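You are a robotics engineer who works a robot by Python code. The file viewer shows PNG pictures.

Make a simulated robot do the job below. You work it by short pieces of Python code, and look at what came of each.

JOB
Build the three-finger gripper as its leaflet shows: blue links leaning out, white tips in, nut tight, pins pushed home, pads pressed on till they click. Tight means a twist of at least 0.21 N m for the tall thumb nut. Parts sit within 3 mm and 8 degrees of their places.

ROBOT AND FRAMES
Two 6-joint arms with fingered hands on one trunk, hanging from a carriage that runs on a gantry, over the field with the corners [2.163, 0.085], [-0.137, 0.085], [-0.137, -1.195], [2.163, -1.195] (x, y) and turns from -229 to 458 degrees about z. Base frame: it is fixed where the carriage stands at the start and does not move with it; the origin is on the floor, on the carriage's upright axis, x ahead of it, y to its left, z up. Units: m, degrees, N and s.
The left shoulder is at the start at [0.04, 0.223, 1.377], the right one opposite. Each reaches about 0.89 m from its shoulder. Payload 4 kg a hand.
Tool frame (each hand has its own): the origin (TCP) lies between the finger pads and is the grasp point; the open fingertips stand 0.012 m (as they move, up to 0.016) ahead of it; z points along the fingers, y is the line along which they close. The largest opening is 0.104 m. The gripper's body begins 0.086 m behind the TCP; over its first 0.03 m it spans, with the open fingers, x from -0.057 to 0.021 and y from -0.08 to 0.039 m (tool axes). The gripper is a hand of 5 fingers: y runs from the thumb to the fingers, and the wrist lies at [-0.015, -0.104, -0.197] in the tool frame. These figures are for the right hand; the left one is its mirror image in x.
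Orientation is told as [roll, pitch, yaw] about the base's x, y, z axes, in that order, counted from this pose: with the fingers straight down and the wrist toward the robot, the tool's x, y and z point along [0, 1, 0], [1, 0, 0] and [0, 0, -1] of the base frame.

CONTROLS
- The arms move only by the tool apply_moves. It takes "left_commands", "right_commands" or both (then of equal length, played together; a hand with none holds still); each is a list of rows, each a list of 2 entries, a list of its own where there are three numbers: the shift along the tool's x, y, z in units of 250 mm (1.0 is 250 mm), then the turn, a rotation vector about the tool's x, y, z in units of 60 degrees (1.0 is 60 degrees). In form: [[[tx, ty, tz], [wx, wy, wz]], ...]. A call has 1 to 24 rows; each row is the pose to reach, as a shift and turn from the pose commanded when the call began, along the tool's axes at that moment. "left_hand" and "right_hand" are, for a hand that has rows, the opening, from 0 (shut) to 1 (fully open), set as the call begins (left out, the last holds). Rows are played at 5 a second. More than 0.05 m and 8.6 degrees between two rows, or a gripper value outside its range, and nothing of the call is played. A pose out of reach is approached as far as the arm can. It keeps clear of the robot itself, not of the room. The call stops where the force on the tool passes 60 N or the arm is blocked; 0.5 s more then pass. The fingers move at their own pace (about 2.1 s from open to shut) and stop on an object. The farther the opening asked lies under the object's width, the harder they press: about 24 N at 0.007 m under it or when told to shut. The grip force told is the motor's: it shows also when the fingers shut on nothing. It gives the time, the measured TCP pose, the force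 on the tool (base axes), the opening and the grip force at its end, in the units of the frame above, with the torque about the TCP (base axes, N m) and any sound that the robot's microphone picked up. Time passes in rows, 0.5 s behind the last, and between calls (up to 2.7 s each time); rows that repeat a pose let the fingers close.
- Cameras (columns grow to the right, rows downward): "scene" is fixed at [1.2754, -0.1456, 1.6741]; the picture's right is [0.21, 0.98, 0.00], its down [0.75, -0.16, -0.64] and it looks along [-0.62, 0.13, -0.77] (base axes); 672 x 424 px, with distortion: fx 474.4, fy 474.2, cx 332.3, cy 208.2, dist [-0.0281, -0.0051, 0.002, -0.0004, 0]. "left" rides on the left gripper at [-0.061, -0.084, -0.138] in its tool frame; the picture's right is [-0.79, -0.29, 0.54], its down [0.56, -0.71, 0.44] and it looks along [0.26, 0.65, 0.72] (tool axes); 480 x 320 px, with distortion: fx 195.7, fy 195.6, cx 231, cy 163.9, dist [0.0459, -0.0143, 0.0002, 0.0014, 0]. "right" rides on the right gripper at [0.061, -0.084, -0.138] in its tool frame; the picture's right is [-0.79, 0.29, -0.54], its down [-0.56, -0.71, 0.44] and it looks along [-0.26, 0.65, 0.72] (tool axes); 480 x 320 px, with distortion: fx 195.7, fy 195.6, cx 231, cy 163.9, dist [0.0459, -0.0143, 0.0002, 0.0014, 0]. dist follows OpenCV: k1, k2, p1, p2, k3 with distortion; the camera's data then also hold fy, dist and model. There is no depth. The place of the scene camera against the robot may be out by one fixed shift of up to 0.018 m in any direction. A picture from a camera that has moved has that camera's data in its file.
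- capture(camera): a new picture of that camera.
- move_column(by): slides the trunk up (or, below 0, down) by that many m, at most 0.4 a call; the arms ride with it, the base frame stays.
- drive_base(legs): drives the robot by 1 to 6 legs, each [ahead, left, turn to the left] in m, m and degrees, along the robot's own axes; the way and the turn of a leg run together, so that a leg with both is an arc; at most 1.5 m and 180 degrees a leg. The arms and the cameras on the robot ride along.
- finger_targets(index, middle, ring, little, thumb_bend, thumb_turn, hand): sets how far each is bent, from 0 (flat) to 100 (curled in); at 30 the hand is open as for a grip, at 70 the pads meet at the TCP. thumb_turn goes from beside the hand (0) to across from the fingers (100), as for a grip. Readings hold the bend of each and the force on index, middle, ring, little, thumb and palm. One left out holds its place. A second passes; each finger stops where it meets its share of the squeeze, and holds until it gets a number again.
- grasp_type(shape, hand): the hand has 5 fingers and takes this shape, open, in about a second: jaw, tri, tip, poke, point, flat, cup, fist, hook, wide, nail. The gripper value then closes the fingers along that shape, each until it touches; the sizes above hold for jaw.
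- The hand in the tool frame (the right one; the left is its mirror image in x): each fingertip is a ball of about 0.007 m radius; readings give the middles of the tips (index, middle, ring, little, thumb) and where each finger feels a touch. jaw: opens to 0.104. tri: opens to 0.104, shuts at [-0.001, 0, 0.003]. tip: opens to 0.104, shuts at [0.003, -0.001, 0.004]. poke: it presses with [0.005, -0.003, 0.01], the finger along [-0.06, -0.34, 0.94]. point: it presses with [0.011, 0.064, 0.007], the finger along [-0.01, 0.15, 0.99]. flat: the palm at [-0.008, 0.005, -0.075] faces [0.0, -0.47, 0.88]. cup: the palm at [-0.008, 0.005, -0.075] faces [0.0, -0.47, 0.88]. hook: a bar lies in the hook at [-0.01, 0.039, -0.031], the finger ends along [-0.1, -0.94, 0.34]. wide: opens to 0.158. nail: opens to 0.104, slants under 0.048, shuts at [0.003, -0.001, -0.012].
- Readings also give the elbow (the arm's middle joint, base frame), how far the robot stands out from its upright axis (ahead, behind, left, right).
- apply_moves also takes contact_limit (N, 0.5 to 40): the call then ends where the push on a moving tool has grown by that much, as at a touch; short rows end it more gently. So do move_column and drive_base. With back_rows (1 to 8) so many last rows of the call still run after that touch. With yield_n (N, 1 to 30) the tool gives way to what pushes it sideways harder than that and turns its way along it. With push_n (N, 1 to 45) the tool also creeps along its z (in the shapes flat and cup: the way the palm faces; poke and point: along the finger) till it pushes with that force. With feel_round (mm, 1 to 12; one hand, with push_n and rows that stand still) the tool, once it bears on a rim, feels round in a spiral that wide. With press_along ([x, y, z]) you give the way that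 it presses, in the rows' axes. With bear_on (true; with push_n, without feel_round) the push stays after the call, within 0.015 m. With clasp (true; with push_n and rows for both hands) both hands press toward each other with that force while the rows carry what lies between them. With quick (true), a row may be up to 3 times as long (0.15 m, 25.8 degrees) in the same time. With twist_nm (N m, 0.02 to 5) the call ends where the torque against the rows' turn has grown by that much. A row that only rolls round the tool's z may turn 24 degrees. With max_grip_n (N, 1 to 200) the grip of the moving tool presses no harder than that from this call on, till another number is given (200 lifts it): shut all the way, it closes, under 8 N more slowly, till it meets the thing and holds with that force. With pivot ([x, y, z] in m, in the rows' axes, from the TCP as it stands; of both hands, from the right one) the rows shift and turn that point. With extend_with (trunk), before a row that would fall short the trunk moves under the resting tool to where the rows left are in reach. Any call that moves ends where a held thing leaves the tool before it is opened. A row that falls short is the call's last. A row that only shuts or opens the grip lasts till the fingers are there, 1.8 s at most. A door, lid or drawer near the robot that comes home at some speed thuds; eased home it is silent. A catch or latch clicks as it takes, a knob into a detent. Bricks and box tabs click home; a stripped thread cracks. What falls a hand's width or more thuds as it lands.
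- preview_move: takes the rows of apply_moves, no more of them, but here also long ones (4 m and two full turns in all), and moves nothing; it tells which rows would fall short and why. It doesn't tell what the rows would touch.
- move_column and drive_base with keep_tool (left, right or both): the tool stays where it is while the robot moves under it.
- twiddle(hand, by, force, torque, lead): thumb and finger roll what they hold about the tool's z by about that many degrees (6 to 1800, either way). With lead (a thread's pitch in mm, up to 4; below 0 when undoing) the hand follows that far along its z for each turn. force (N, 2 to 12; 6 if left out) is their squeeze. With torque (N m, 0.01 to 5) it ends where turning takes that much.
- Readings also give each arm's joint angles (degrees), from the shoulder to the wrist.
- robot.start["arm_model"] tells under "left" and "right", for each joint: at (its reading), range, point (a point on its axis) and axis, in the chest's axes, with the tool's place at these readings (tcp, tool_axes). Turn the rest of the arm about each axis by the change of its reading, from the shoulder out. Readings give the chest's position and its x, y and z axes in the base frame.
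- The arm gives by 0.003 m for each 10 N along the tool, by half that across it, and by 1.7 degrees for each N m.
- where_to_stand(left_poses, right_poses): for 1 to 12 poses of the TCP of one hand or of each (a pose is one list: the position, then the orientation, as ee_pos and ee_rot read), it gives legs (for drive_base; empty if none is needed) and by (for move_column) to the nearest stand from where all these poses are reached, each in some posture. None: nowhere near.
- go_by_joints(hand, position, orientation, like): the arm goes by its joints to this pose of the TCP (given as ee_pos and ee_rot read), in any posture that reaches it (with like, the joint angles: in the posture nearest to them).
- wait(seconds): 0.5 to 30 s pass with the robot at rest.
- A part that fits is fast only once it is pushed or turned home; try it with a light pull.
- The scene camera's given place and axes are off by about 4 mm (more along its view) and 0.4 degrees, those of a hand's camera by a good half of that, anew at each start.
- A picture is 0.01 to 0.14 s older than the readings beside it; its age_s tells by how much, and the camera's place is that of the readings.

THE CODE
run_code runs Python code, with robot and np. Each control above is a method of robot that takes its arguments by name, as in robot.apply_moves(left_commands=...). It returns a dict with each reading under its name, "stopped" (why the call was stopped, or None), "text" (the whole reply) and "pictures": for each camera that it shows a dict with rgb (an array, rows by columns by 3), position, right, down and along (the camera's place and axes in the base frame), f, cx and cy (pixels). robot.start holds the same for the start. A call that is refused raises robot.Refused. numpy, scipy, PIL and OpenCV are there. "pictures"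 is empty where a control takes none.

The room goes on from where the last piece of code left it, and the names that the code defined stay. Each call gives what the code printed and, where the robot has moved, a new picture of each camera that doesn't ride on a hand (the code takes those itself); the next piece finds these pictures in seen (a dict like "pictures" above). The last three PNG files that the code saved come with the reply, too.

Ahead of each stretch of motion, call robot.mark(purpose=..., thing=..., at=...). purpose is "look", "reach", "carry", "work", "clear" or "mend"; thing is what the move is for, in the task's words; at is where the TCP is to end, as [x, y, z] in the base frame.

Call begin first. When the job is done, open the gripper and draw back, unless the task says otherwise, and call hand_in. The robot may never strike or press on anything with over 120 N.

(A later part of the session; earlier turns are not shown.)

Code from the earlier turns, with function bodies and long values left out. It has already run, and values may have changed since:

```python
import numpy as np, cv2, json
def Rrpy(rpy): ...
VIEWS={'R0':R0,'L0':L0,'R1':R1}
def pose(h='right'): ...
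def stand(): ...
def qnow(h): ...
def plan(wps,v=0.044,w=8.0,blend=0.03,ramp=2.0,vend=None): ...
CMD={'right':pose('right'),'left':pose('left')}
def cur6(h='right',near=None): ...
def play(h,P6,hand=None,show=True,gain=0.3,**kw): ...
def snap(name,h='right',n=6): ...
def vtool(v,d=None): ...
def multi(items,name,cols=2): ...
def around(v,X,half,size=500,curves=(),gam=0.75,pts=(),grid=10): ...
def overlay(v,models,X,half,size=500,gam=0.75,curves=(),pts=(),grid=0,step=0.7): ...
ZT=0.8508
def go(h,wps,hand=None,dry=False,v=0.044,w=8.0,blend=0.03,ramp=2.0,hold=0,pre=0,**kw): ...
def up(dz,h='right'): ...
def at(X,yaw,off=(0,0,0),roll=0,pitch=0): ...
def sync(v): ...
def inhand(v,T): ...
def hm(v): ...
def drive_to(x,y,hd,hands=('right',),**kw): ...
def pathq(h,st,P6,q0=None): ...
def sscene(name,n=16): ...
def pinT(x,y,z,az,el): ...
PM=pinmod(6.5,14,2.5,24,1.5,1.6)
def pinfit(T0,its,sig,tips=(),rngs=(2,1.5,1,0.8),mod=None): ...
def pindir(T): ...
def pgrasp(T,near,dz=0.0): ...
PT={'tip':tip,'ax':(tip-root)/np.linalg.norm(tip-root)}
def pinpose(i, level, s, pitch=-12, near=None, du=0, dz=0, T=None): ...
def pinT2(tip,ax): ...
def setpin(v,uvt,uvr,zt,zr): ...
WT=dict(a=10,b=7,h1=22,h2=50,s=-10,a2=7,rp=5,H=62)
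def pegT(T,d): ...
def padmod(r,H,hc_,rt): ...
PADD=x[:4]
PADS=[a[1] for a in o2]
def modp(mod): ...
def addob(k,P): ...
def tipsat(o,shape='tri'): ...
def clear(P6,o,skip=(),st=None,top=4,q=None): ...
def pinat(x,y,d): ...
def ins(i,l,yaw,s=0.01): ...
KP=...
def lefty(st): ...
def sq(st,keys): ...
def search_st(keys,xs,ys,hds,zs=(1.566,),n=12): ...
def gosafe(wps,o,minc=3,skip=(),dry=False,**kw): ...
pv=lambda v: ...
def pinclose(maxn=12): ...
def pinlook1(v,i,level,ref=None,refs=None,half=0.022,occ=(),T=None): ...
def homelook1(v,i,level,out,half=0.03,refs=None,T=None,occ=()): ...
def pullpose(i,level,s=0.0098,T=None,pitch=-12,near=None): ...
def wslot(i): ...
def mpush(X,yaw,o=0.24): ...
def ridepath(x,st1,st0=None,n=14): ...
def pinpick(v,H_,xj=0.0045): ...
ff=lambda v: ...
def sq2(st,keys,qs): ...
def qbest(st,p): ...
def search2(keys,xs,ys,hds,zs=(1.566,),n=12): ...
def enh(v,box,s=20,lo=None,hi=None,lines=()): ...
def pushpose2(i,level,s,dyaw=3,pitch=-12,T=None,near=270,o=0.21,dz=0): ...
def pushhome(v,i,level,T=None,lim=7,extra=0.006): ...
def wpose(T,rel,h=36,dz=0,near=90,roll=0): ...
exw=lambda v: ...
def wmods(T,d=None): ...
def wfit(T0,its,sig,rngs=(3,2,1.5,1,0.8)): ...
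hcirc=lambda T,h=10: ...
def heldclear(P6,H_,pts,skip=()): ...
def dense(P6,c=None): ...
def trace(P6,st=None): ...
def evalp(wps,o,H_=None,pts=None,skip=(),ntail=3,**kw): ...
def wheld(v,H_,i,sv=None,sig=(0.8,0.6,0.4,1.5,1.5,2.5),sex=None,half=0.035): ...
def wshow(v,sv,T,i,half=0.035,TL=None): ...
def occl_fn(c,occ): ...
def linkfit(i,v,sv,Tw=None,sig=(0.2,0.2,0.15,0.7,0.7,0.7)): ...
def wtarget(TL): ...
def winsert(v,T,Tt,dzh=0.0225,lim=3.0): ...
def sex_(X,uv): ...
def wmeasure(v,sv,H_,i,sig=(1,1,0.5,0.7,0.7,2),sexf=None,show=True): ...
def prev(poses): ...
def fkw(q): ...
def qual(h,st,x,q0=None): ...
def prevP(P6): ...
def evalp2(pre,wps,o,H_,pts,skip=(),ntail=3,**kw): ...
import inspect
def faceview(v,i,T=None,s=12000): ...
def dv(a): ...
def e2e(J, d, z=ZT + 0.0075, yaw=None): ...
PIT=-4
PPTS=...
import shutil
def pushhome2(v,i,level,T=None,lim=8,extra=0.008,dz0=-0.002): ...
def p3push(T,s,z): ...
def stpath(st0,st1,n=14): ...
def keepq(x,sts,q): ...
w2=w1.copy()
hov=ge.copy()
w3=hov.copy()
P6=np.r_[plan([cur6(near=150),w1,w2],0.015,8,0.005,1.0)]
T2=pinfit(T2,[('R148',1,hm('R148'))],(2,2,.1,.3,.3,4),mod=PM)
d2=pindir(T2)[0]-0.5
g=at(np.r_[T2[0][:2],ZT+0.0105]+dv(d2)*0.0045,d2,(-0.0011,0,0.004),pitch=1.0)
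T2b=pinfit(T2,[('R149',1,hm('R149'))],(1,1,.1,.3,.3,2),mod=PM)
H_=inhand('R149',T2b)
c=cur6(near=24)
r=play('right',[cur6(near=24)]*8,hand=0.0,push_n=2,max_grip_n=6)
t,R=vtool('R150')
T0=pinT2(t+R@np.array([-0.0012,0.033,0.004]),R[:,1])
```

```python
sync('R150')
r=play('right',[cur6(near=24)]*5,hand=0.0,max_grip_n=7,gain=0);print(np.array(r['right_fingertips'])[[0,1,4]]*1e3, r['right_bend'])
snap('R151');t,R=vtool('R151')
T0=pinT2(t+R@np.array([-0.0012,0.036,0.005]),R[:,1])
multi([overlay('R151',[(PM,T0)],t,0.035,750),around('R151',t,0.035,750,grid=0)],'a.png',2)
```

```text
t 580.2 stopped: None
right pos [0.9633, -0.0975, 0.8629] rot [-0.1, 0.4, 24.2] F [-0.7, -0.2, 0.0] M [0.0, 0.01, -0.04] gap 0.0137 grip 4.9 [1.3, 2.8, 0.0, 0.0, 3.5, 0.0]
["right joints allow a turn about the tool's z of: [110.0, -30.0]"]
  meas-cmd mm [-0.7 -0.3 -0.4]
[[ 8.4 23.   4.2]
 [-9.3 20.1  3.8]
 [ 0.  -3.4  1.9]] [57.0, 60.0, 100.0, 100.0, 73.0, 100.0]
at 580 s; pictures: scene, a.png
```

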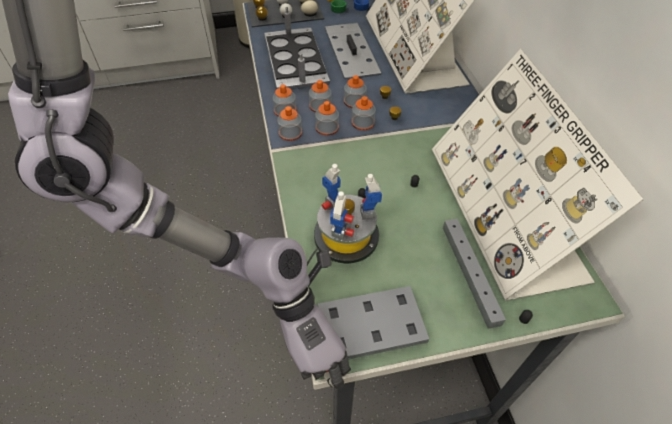

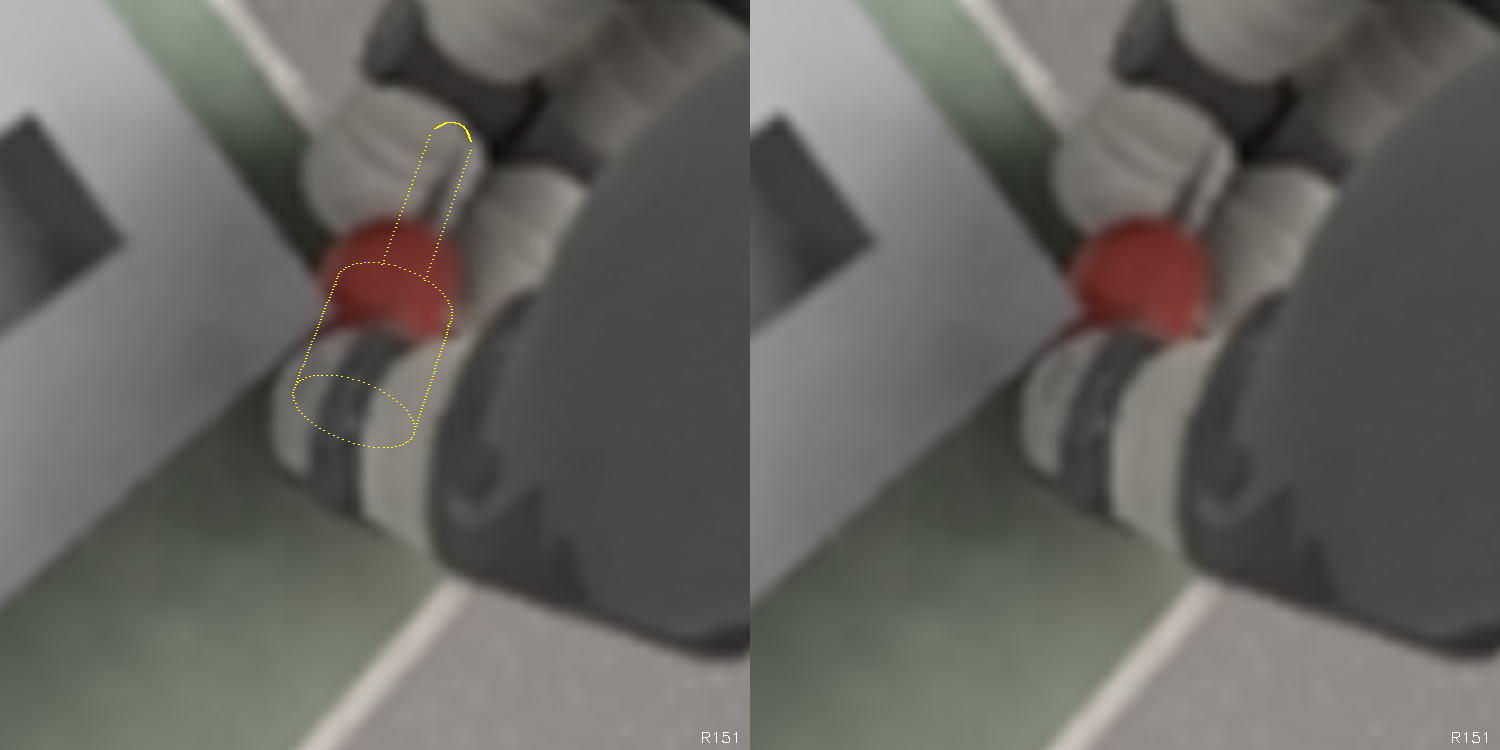

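```python
robot.mark(purpose='carry',thing='pin',at=[0.895,-0.05,0.877])
sync('R151');c=cur6(near=24)
P=[c+np.r_[-0.0003*k,0,z,0,0,0] for k,z in ((0,0),(1,0.001),(2,0.003),(4,0.005))]
r=play('right',P,gain=0);print(np.array(r['right_fingertips'])[[0,1,4]]*1e3)
snap('R152');sscene('S152');t,R=vtool('R152')
T0=pinT2(t+R@np.array([-0.0008,0.041,0.0056]),R[:,1])
multi([overlay('R152',[(PM,T0)],t,0.035,750),around('R152',t,0.035,750,grid=0),overlay('S152',[(PM,T0)],T0[0],0.035,750),around('S152',T0[0],0.035,750,grid=0)],'a.png',2)
```

```text
t 581.4 stopped: None
right pos [0.9629, -0.0985, 0.8662] rot [-0.1, 0.4, 24.2] F [-0.9, -0.4, 0.4] M [0.01, 0.01, 0.03] gap 0.0137 grip 4.7 [1.3, 2.8, 0.1, 0.1, 3.5, 0.0]
["right joints allow a turn about the tool's z of: [110.0, -30.0]"]
  meas-cmd mm [ 0.1 -1.  -1.4]
[[ 8.1 23.7  4.1]
 [-9.3 20.1  3.8]
 [ 0.  -3.4  1.9]]
at 581 s; pictures: scene, a.png
```

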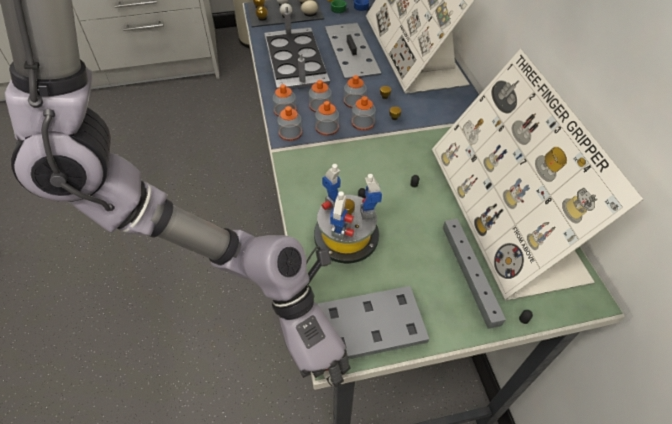

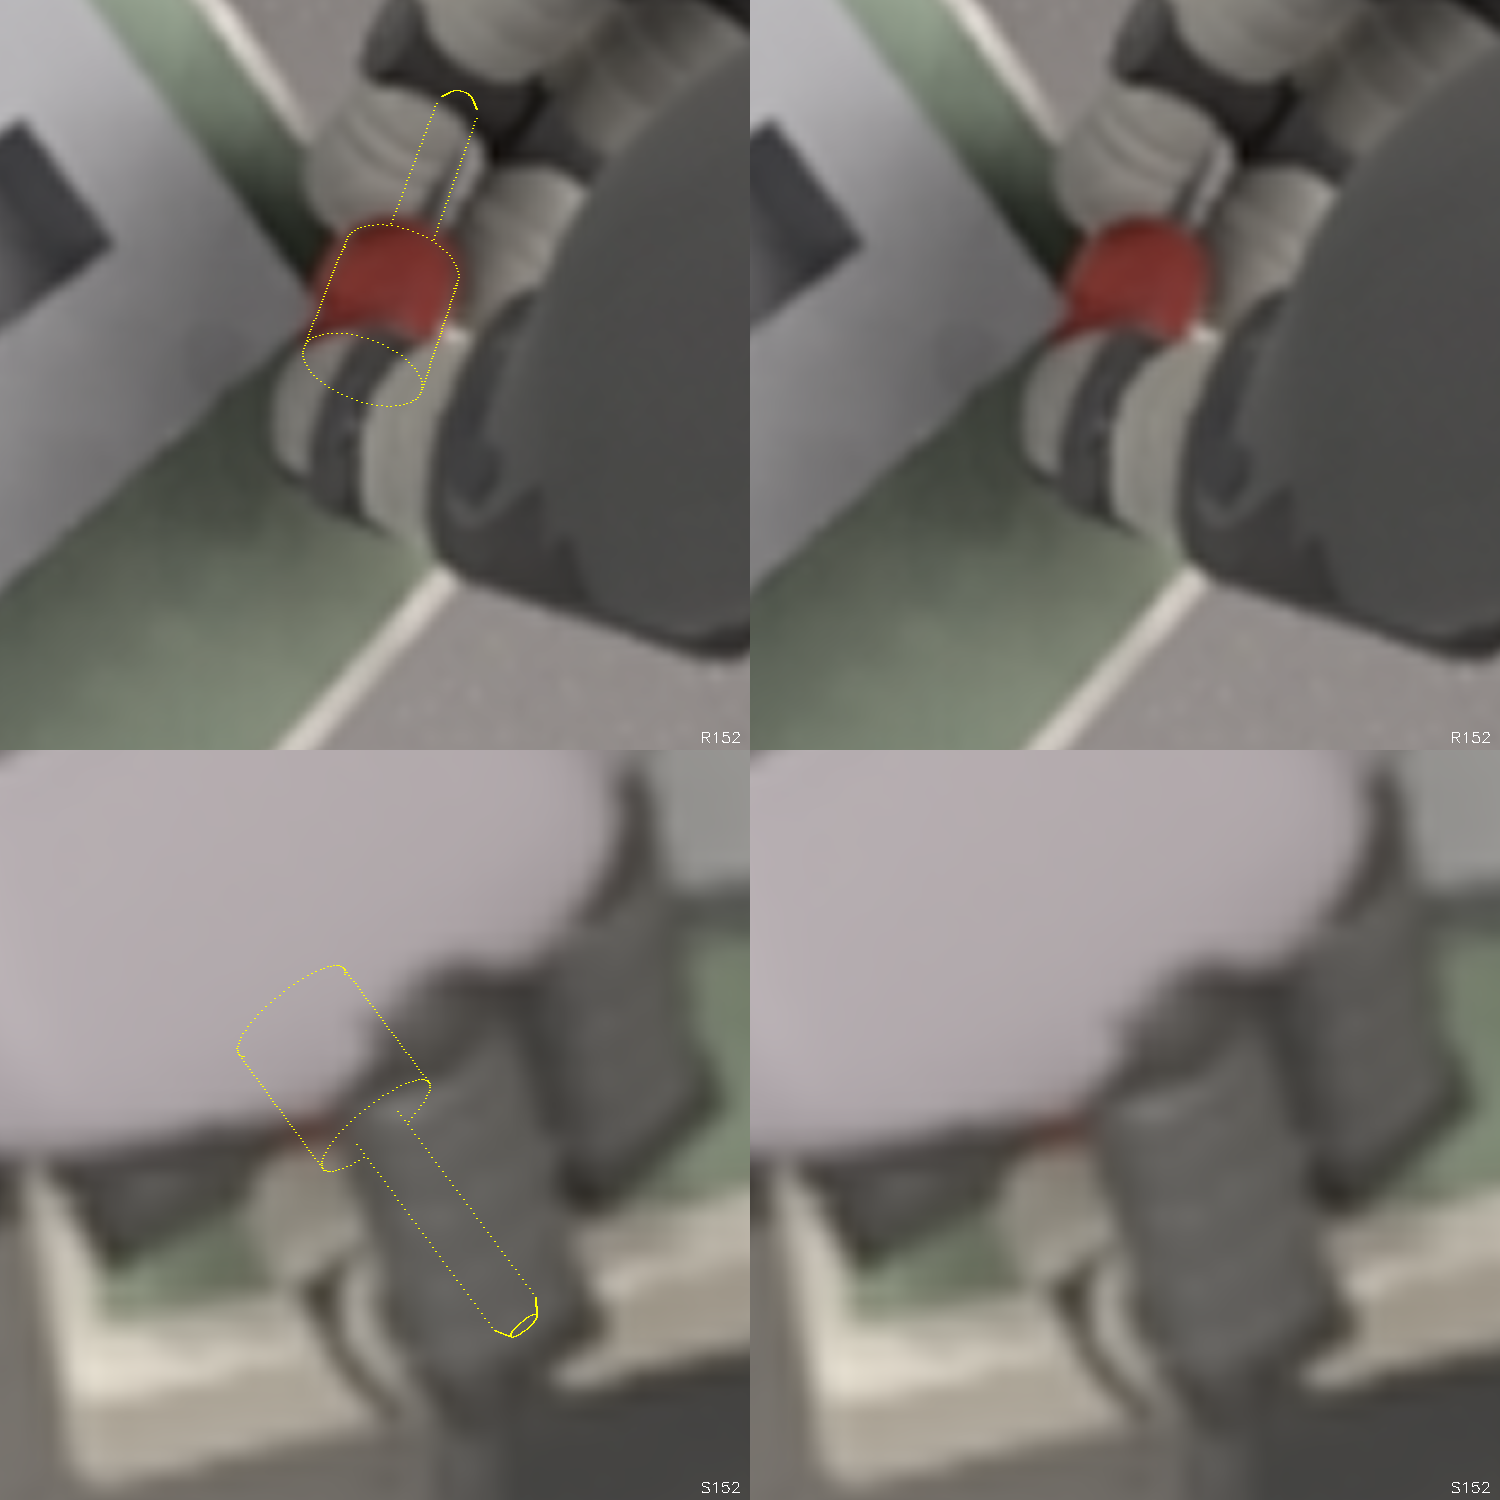

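```python
sync('R152');c=cur6(near=24)
w0=c.copy();w0[:3]=[c[0]-0.005,c[1]-0.001,0.8850]
w1=at([0.903,-0.036,0],42,(-0.0008,0.017,0.0056),pitch=0.3);w1[2]=0.8835
w2=w1.copy();w2[2]=0.8745
P6=np.r_[plan([c,w0,w1],0.012,5,0.006,1.0)]
r=play('right',P6)
print(np.array(r['right_fingertips'])[[0,1,4]]*1e3)
r=go('right',[w2],v=0.002,ramp=0,contact_limit=1.5)
snap('R153');t,R=vtool('R153')
T0=pinT2(t+R@np.array([-0.0008,0.041,0.0056]),R[:,1])
multi([overlay('R153',[(PM,T0)],t,0.05,750),around('R153',t,0.035,750,grid=0)],'a.png',2)
```

```text
t 583.7 stopped: None
right pos [0.8901, -0.0472, 0.8831] rot [0.1, 0.2, 42.0] F [-0.3, -0.5, -1.0] M [0.0, 0.03, -0.01] gap 0.0126 grip 5.7 [1.6, 2.9, 0.1, 0.0, 3.7, 0.1]
["right joints allow a turn about the tool's z of: [120.0, -30.0]"]
  meas-cmd mm [ 0.2 -0.4 -0.4]
[[ 8.1 23.6  3.8]
 [-9.3 20.1  3.8]
 [ 0.2 -3.9  2.7]]
rows 5 ik err 0.0mm margin 25 maxdq 1 elbow z 1.27 qend [-18.   2.  63. -54. -32.  94.]
t 585.2 stopped: stopped in row 5 (right hand): the force on the tool changed by as much as was asked; the commanded pose now lies on the row's line, as far along as the tool got
right pos [0.8904, -0.0474, 0.8783] rot [0.1, 0.2, 41.9] F [-0.8, -1.0, 1.8] M [-0.01, -0.04, 0.0] gap 0.0125 grip 6.3 [1.9, 3.4, 0.2, 0.1, 4.9, 0.0]
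["right joints allow a turn about the tool's z of: [120.0, -30.0]", "stopped in row 5 (right hand): the force on the tool changed by as much as was asked; the commanded pose now lies on the row's line, as far along as the tool got"]
at 585 s; pictures: scene, a.png
```

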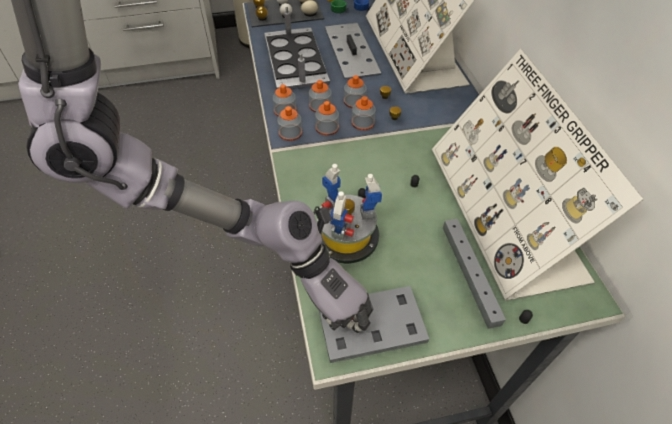

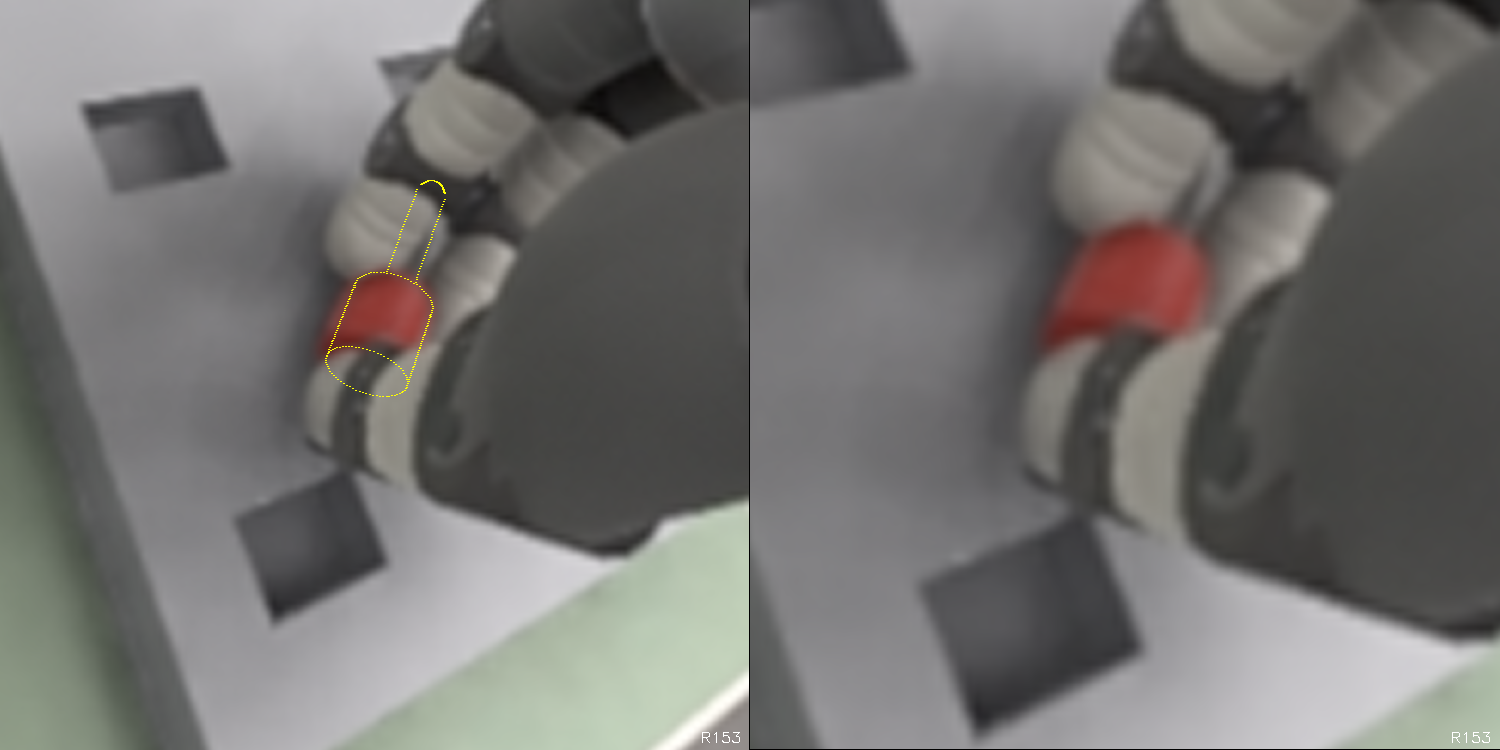

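```python
c=cur6(near=42);robot.mark(purpose='clear',thing='pin',at=[float(c[0]),float(c[1]),float(c[2]+0.02)])
sync('R153')
r=play('right',[up(z) for z in (0,0,0.001,0.003,0.006,0.010,0.015,0.019)],hand=0.45,gain=0)
snap('R154');sscene('S154');t,R=vtool('R154')
ZTR=ZT+0.0144
def pinat2(x,y,d,z=ZTR): return pinT(x,y,z*1e3+6.5,d,0)
T0=pinat2(*(t+R@np.array([-0.0005,0.022,0.004]))[:2]*1e3,42)
multi([overlay('R154',[(PM,T0)],T0[0],0.05,750),overlay('S154',[(PM,T0)],T0[0],0.05,750)],'a.png',2)
```

```text
t 588.3 stopped: None
right pos [0.8905, -0.0471, 0.8984] rot [0.1, 0.2, 42.0] F [-0.2, -0.6, -0.2] M [-0.01, 0.01, -0.01] gap 0.0481 grip 0.1 [0.0, 0.0, 0.0, 0.0, 0.1, 0.0]
["right joints allow a turn about the tool's z of: [120.0, -30.0]"]
  meas-cmd mm [0.1 0.1 1.1]
at 588 s; pictures: scene, a.png
```

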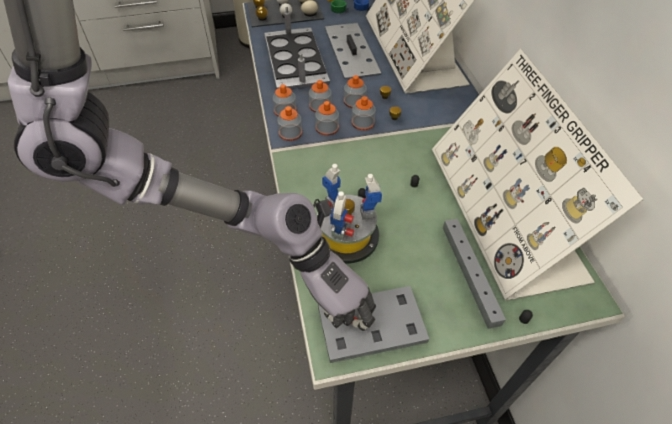

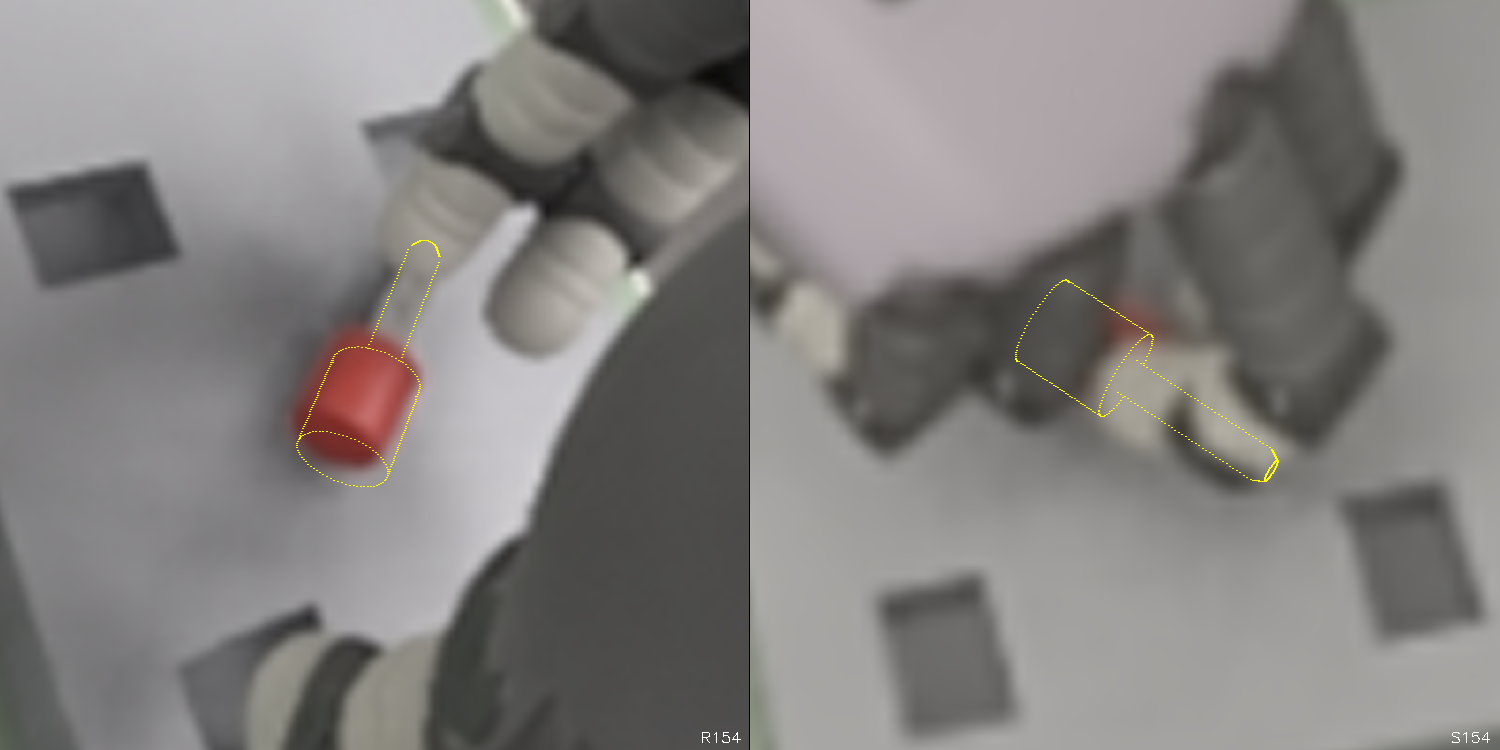

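```python
T0=pinat2(*(t+R@np.array([0.0008,0.0255,0.004]))[:2]*1e3,42)
Tq=pinfit(T0,[('R154',1,hm('R154'))],(2,2,.1,.3,.3,4),mod=PM,rngs=(2,1.5,1,0.8));print(Tq[0]*1e3,pindir(Tq))
g=pgrasp(Tq,-48,ZTR-ZT);h1=g.copy();h1[2]+=0.021;h2=g.copy();h2[2]+=0.005
P6=plan([cur6(near=42),h1],0.044,8,0.01,2);P6=np.r_[P6,plan([h1,h2],0.007,8,0.01,0)]
print(clear(dense(P6),0.3,st=stand()),pathq('right',stand(),P6,qnow('right')));prevP(P6)
multi([overlay('R154',[(PM,Tq)],T0[0],0.04,600)],'a.png',1)
```

```text
n/med [(76, 0.2)]
fit [-0.57 -1.62  0.    0.01 -0.01 -4.34] [0.23 0.22 0.1  0.3  0.3  1.23]
[908.16163785 -30.65730932 871.7013328 ] (np.float64(37.66402356101128), np.float64(0.010918674752518037))
[('tray', np.float64(5.0), 'middle', 64), ('wslot0', np.float64(24.0), 'cam', 6), ('table', np.float64(24.6), 'middle', 64), ('link0', np.float64(45.2), 'cam', 7)] (12, 5)
preview: every row is in reach
at 588 s; pictures: scene, a.png
```

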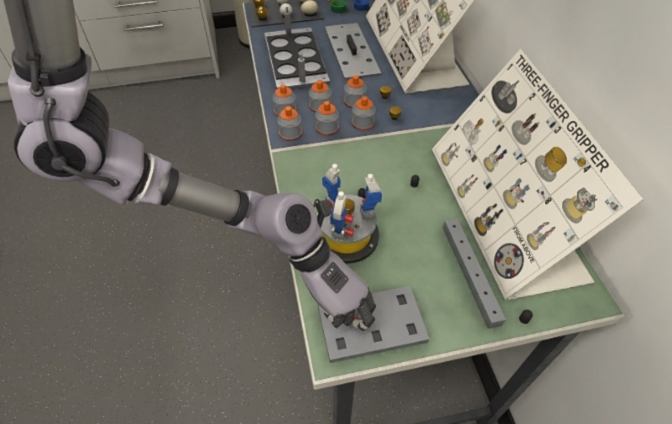

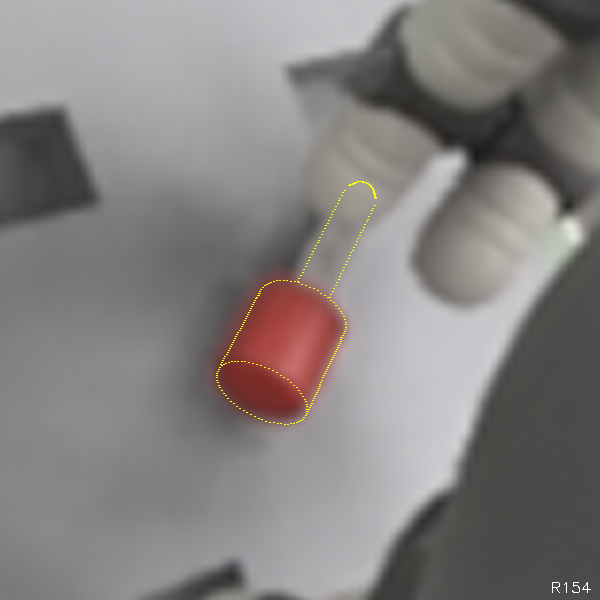

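```python
robot.mark(purpose='reach',thing='pin',at=[float(x) for x in g[:3]])
r=play('right',P6,hand=0.24)
snap('R155')
Tq=pinfit(Tq,[('R155',1,hm('R155'))],(2,2,.1,.3,.3,4),mod=PM)
H_=inhand('R155',Tq);print(H_[0]*1e3,H_[1][:,2]);print(np.array(VIEWS['R155']['tips'])[[0,1,4]]*1e3)
multi([overlay('R155',[(PM,Tq)],Tq[0],0.04,750),around('R155',Tq[0],0.04,750,grid=0)],'a.png',2)
```

```text
t 592.1 stopped: None
right pos [0.9052, -0.0328, 0.8818] rot [0.3, -0.1, -52.4] F [0.3, 0.2, -0.1] M [-0.03, -0.03, 0.0] gap 0.0252 grip 0.1 [0.0, 0.1, 0.0, 0.0, 0.1, 0.0]
["right joints allow a turn about the tool's z of: [30.0, -120.0]"]
  meas-cmd mm [0.4 0.4 0.6]
n/med [(78, 0.17)]
fit [-0.63 -1.54  0.    0.01 -0.01  0.42] [0.17 0.19 0.1  0.3  0.3  0.74]
[2.5736289  1.15319885 9.89454475] [ 0.99995792 -0.00847219  0.00351739]
[[  7.2  19.5   3.6]
 [ -9.6  20.2   4.1]
 [  0.4 -19.5   2.5]]
at 592 s; pictures: scene, a.png
```

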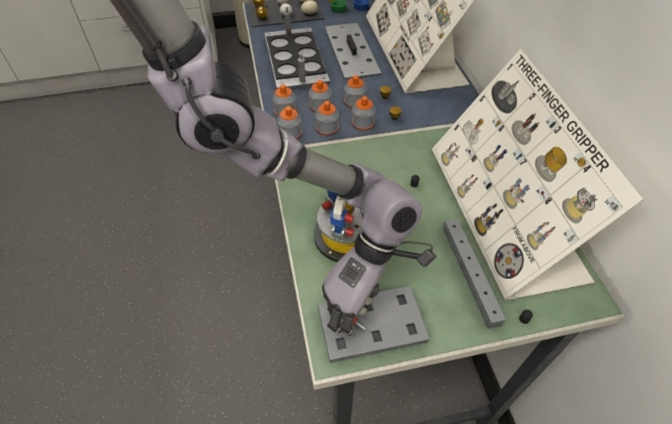

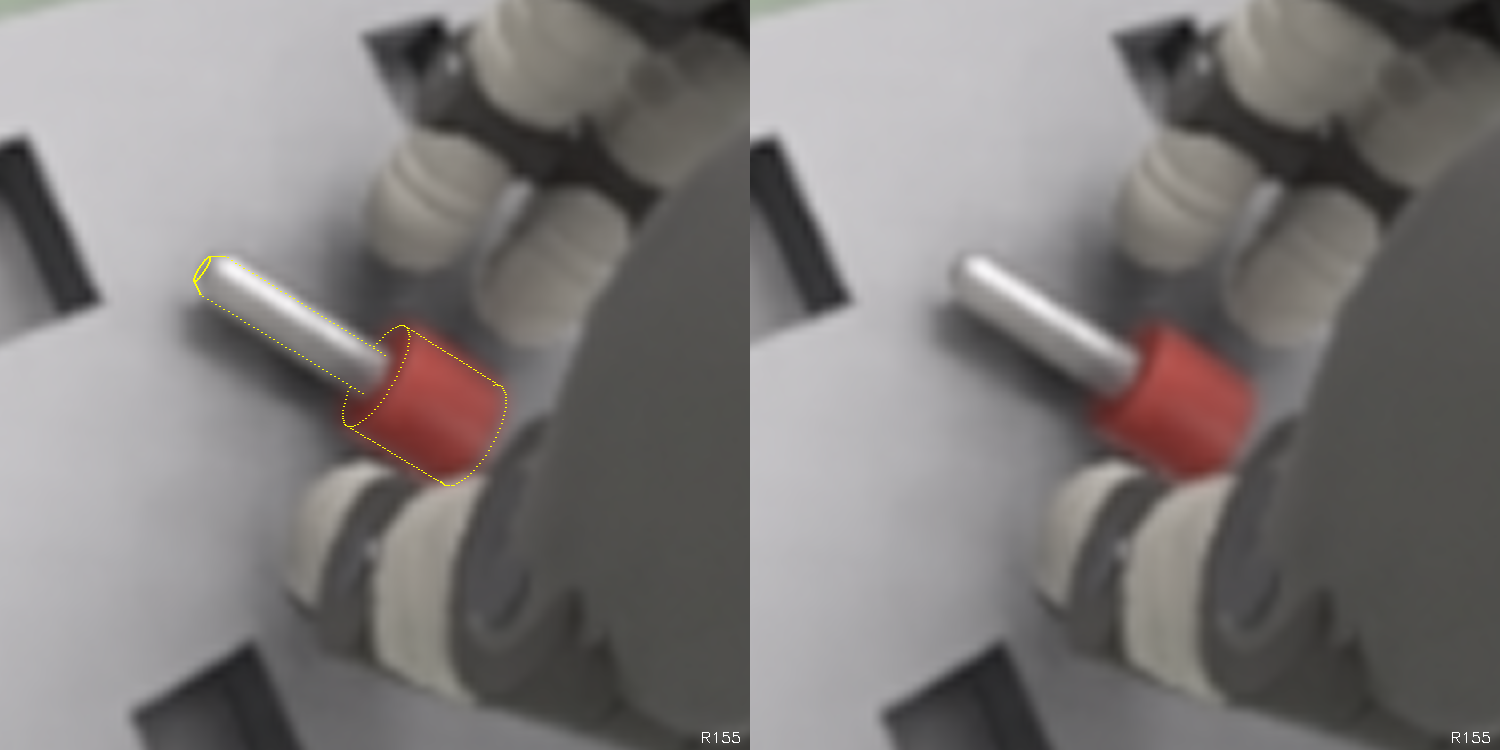

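```python
sync('R155');c=cur6(near=-50);c[:3]+=Rrpy(c[3:])@np.array([H_[0][0]-0.0043,H_[0][1]+0.0002,0])*0.85;c[2]-=0.002
r=play('right',[c]*5,push_n=4)
r=play('right',[cur6(near=-50)]*6,hand=0,push_n=5,max_grip_n=8);print(np.array(r['right_fingertips'])[[0,1,4]]*1e3)
if r['right_finger_force']<5: r=play('right',[cur6(near=-50)]*3,push_n=5)
snap('R156')
print(r['right_finger_force'])
if r['right_finger_force']>5:
    robot.mark(purpose='carry',thing='upper pin',at=[float(x) for x in KP['s2Ux'][:3]])
    c=cur6(near=-50)
    r=play('right',[c+[0,0,z,0,0,0] for z in (0.002,0.005,0.009,0.015,0.022)],gain=0)
snap('R157');sscene('S157')
print(np.array(VIEWS['R157']['tips'])[[0,1,4]]*1e3)
multi([enh('R156',(190,175,250,235),12),enh('R157',(190,175,250,235),12)],'a.png',2)
```

```text
t 593.6 stopped: None
right pos [0.9042, -0.0339, 0.8786] rot [0.3, 0.2, -52.4] F [-0.5, -1.5, 5.6] M [0.06, 0.09, 0.0] gap 0.024 grip 0.0 [0.0, 0.1, 0.0, 0.1, 5.6, 0.0]
["right joints allow a turn about the tool's z of: [30.0, -120.0]"]
t 595.3 stopped: None
right pos [0.9039, -0.0338, 0.8785] rot [0.1, 0.2, -52.3] F [-0.6, 0.2, 4.3] M [0.01, 0.05, -0.01] gap 0.0044 grip 7.9 [3.7, 5.6, 0.1, 0.0, 11.3, 0.0]
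["right joints allow a turn about the tool's z of: [30.0, -120.0]"]
[[  6.2  11.    4.2]
 [-10.4  10.2   4.1]
 [  0.  -12.1   4.3]]
7.9
t 596.7 stopped: None
right pos [0.9031, -0.0349, 0.9001] rot [0.1, 0.0, -52.3] F [-0.3, 0.2, 0.8] M [-0.02, 0.01, 0.0] gap 0.0037 grip 7.2 [3.9, 5.7, 0.0, 0.0, 9.0, 0.0]
["right joints allow a turn about the tool's z of: [30.0, -120.0]"]
  meas-cmd mm [-0.8 -1.1 -0.4]
[[  6.2  11.    4.2]
 [-10.4  10.2   4.1]
 [  0.  -12.1   4.3]]
at 597 s; pictures: scene, a.png
```

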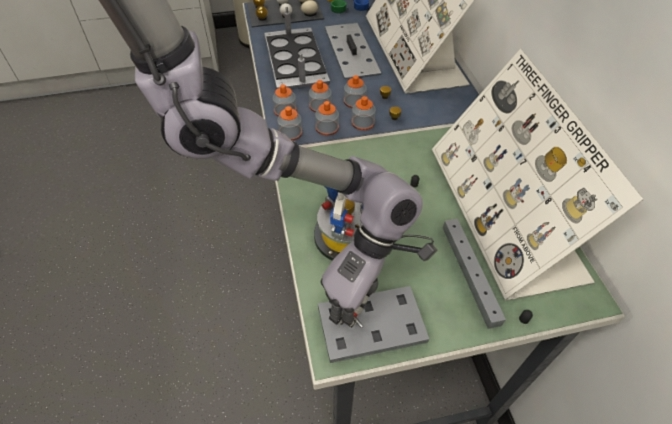

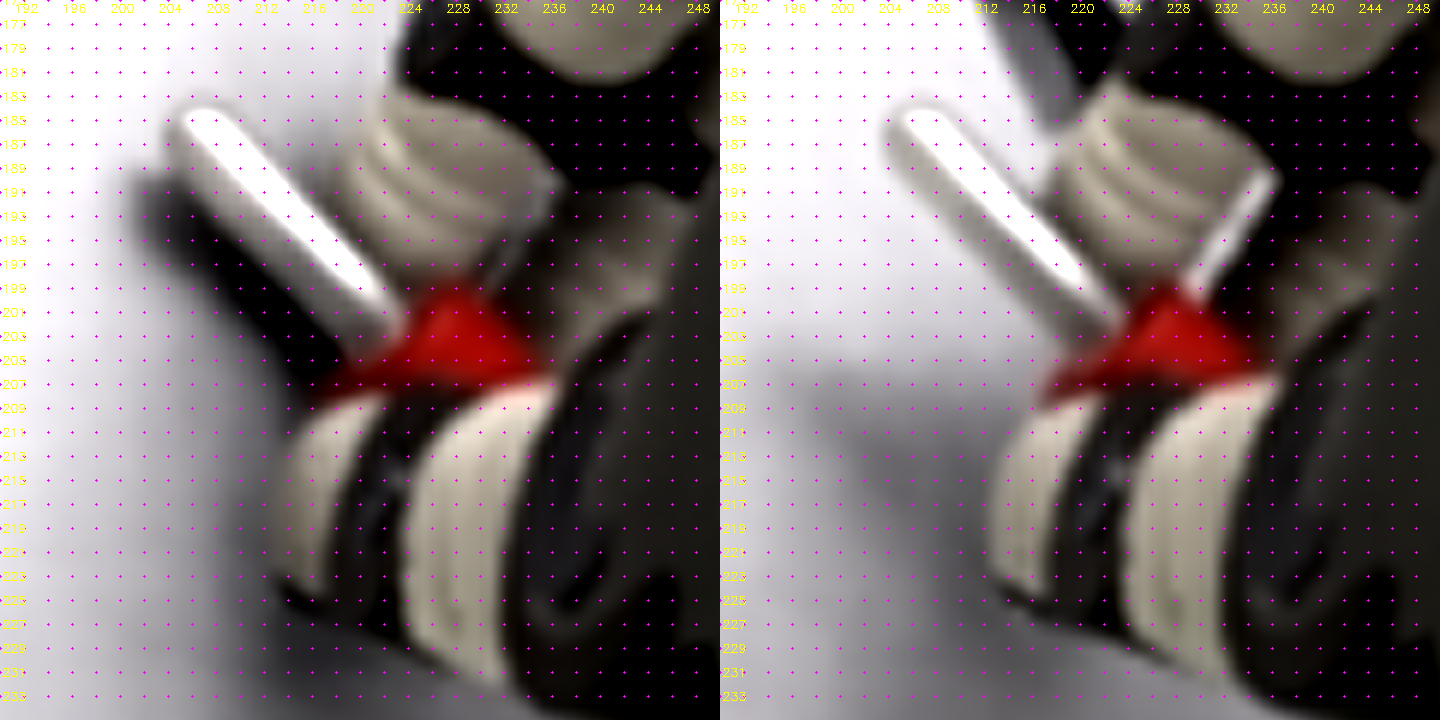

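```python
setpin('R157',(204.6,184.6),(221.9,203.0),0.0055,0.0055);print(PT['ax'],np.degrees(np.arctan2(PT['ax'][1],PT['ax'][0])))
t,R=vtool('R157');Tp=pinT2(t+R@PT['tip'],R@PT['ax']);HP=inhand('R157',Tp)
multi([overlay('R157',[(PM,Tp)],Tp[0],0.03,750),overlay('S157',[(PM,Tp)],Tp[0],0.03,750)],'a.png',2)
KP['s2Ux']=pinpose(2,1,0.005,pitch=PIT,near=40)
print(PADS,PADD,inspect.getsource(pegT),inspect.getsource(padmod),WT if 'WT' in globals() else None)
for i in range(3): print(pegT(wslot(i),WT)[0])
for st in [(0.37,-0.4,105,1.61),(0.35,-0.4,110,1.61),(0.35,-0.35,100,1.61),(0.3,-0.35,95,1.61),(0.3,-0.3,90,1.61),(0.35,-0.3,105,1.61)]:
    row=[qbest(st,KP[k]) for k in ('s2Ux','s2Up')]
    for X in ((0.606,0.058,0.872),(0.592,0.186,0.872),(0.74,-0.024,1.04),(0.704,0.043,1.04),(0.664,-0.021,1.04)):
        row.append([qbest(st,np.r_[X,0,0,y]) for y in (30,60,90,120)])
    print(st,round(lefty(st),2),row)
```

```text
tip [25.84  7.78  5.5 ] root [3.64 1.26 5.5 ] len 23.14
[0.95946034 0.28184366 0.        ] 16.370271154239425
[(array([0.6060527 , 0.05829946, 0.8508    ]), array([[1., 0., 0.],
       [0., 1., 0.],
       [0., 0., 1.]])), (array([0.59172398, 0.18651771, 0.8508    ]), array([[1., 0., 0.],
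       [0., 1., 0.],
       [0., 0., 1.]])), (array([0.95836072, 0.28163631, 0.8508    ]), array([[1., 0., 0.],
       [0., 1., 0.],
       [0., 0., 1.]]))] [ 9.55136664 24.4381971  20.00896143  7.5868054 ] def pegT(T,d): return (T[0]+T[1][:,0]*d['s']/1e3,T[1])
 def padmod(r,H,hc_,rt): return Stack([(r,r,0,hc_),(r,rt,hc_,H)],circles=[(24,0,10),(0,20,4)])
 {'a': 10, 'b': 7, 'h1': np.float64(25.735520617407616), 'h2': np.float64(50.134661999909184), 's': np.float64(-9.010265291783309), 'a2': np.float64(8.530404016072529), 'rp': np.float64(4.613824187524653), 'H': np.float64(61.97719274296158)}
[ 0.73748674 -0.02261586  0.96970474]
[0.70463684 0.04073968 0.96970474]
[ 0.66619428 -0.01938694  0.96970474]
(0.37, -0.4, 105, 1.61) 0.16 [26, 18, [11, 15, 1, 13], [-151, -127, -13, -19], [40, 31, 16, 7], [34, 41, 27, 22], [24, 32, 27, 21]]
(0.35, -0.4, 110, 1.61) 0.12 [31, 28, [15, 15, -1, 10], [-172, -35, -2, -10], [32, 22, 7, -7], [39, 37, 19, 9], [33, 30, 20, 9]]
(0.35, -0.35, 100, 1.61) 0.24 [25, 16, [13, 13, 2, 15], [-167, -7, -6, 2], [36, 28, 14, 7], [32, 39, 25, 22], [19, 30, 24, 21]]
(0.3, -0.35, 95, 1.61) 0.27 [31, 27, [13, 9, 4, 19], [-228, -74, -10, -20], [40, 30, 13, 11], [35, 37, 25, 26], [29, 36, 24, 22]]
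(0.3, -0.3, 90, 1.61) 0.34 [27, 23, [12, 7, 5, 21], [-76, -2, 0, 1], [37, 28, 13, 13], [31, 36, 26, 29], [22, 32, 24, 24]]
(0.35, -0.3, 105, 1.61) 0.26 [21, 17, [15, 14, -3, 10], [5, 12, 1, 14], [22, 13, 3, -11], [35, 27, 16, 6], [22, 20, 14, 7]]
at 597 s; pictures: a.png
```

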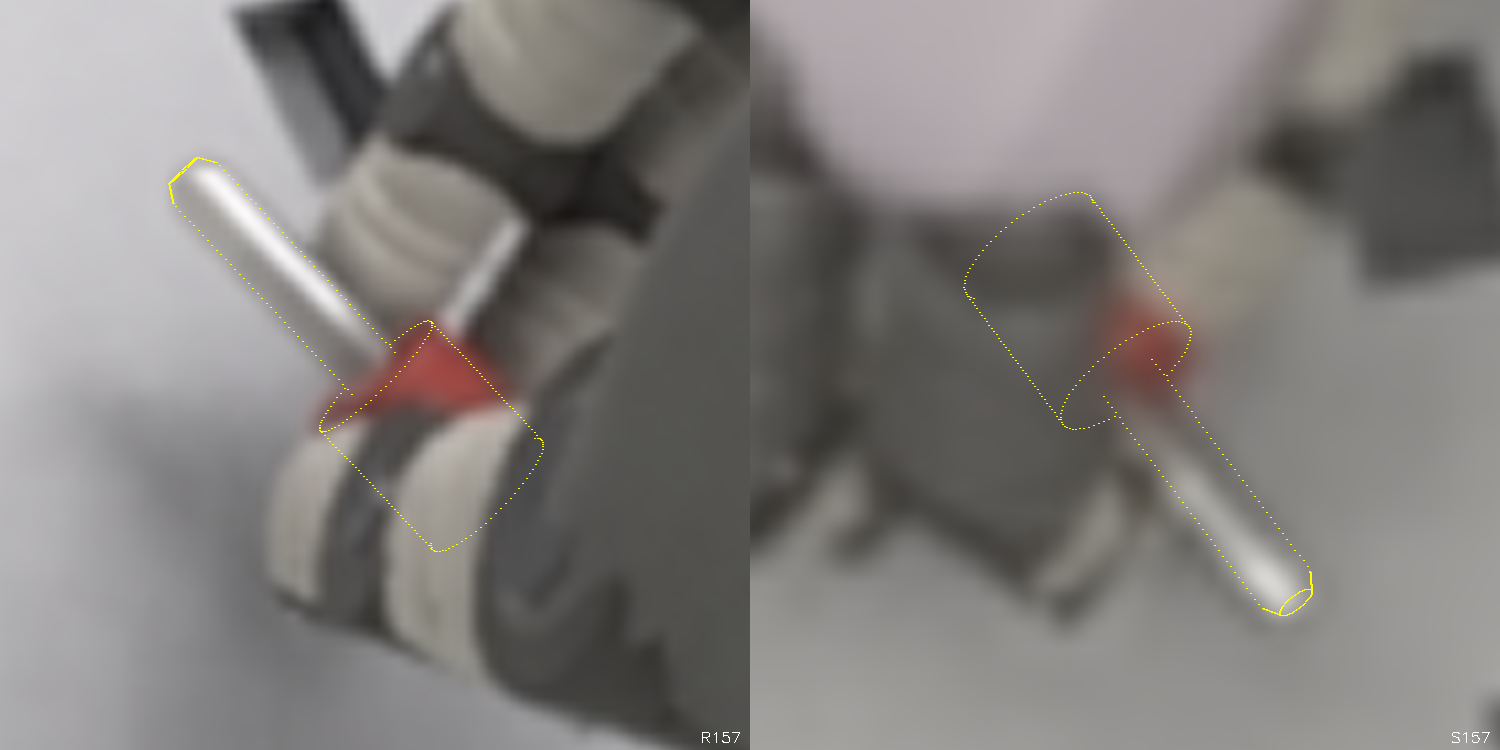

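```python
stB=(0.35,-0.30,103,1.61);s0=stand();c=cur6(near=-50)
o,dq,q=keepq(c,stpath(s0,stB,12),qnow('right'));print('here',o,dq)
for X in ((0.84,-0.07,0.975),(0.80,-0.08,0.985)):
    for ps in (-30,-10,10):
        x=np.r_[X,0,0,ps];xm=np.r_[0.885,-0.045,0.95,0,0,-48];P6=plan([c,xm,x],0.03,8,0.02,2);q=qnow('right');w=99
        for y in P6: s,q,_=qual('right',s0,y,q);w=min(w,s)
        o,dq,q=keepq(x,stpath(s0,stB,12),q)
        xf=pinpose(2,1,0.005,pitch=PIT,near=40);xa=pinpose(2,1,0.018,pitch=PIT,near=40);xb=xa.copy();xb[:3]+=[0.04,-0.035,0];xb[5]-=8
        P7=plan([x,xb,xa,xf],0.03,8,0.02,2)
        print(X,ps,round(w),o[::2],dq,clear(dense(P6),0.08)[0],pathq('right',stB,P7,q),clear(dense(P7[:-2]),0.08)[:2],heldclear(dense(P7[:-3]),HP,PPTS))
print(xf,xa,xb)
```

```text
here [18, 19, 20, 21, 21, 21, 21, 21, 20, 19, 17, 15] 3
(0.84, -0.07, 0.975) -30 -2 [-2, 10, 21, 22, 23, 26] 4 ('tray', np.float64(34.1), 'index', 0) (17, 6) [('wslot0', np.float64(30.3), 'middle', 36), ('link0', np.float64(32.9), 'thumb', 11)] (np.float64(27.5), 'link0', 23)
(0.84, -0.07, 0.975) -10 -4 [-4, 8, 21, 31, 35, 32] 4 ('tray', np.float64(35.2), 'middle', 0) (17, 6) [('wslot0', np.float64(29.3), 'middle', 28), ('link0', np.float64(34.2), 'middle', 28)] (np.float64(26.8), 'link0', 16)
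(0.84, -0.07, 0.975) 10 -4 [-4, 9, 23, 32, 30, 26] 3 ('tray', np.float64(34.6), 'index', 0) (17, 7) [('wslot0', np.float64(29.9), 'middle', 20), ('link0', np.float64(33.2), 'index', 13)] (np.float64(26.3), 'link0', 10)
(0.8, -0.08, 0.985) -30 -14 [-14, -2, 11, 19, 20, 22] 4 ('wslot0', np.float64(28.4), 'thumb', 24) (17, 6) [('link0', np.float64(26.9), 'thumb', 3), ('wslot0', np.float64(27.2), 'thumb', 1)] (np.float64(27.4), 'link0', 19)
(0.8, -0.08, 0.985) -10 -17 [-17, -5, 8, 22, 32, 31] 4 ('link0', np.float64(32.2), 'thumb', 28) (17, 6) [('wslot0', np.float64(29.3), 'middle', 28), ('link0', np.float64(31.9), 'thumb', 0)] (np.float64(26.1), 'link0', 13)
(0.8, -0.08, 0.985) 10 -17 [-17, -4, 9, 23, 29, 25] 4 ('tray', np.float64(34.6), 'index', 0) (17, 8) [('wslot0', np.float64(30.2), 'middle', 16), ('link0', np.float64(33.8), 'index', 9)] (np.float64(25.1), 'link0', 6)
[ 0.67803143 -0.06302594  0.98517843 -1.12906362 -3.83759329 43.81487686] [ 0.68401539 -0.07456683  0.98517843 -1.12906362 -3.83759329 43.81487686] [ 0.72401539 -0.10956683  0.98517843 -1.12906362 -3.83759329 35.81487686]
at 597 s; pictures: none, as the robot has not moved
```

```python
r=drive_to(*stB[:3],keep_tool='right')
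CMD['right']=(pose('right')[0],pose('right')[1])
snap('R158')
multi([enh('R157',(190,175,250,235),12),enh('R158',(190,175,250,235),12)],'a.png',2)
xb=xa.copy();xb[:3]+=[0.036,-0.024,0];xb[5]-=8
xm=np.r_[0.88,-0.047,0.95,0,0,-42];xm2=np.r_[0.80,-0.085,0.985,0,-2,5]
P6=plan([cur6(near=-50),xm,xm2,xb,xa],0.034,8,0.025,2);P6=np.r_[P6,plan([xa,xf],0.006,8,0.01,0)]
print(len(P6),clear(dense(P6[:-3]),0.08,st=stand()),heldclear(dense(P6[:-3]),HP,PPTS),pathq('right',stand(),P6,qnow('right')));prevP(P6)
```

```text
t 601.5 stopped: None
right pos [0.902, -0.0353, 0.9002] rot [0.2, 0.2, -52.5] F [0.1, -0.2, -0.4] M [-0.02, 0.01, 0.0] gap 0.0037 grip 7.5 [3.7, 5.9, 0.0, 0.1, 9.0, 0.0]
stand [  0.3467  -0.2999 102.962    1.6099] [array([0., 0., 0.])]
18 [('wslot2', np.float64(23.9), 'index', 56), ('wslot0', np.float64(24.5), 'middle', 56), ('link2', np.float64(25.5), 'index', 56), ('link0', np.float64(28.0), 'index', 45)] (np.float64(18.0), 'link2', 56) (19, 14)
preview: every row is in reach
at 601 s; pictures: scene, a.png
```

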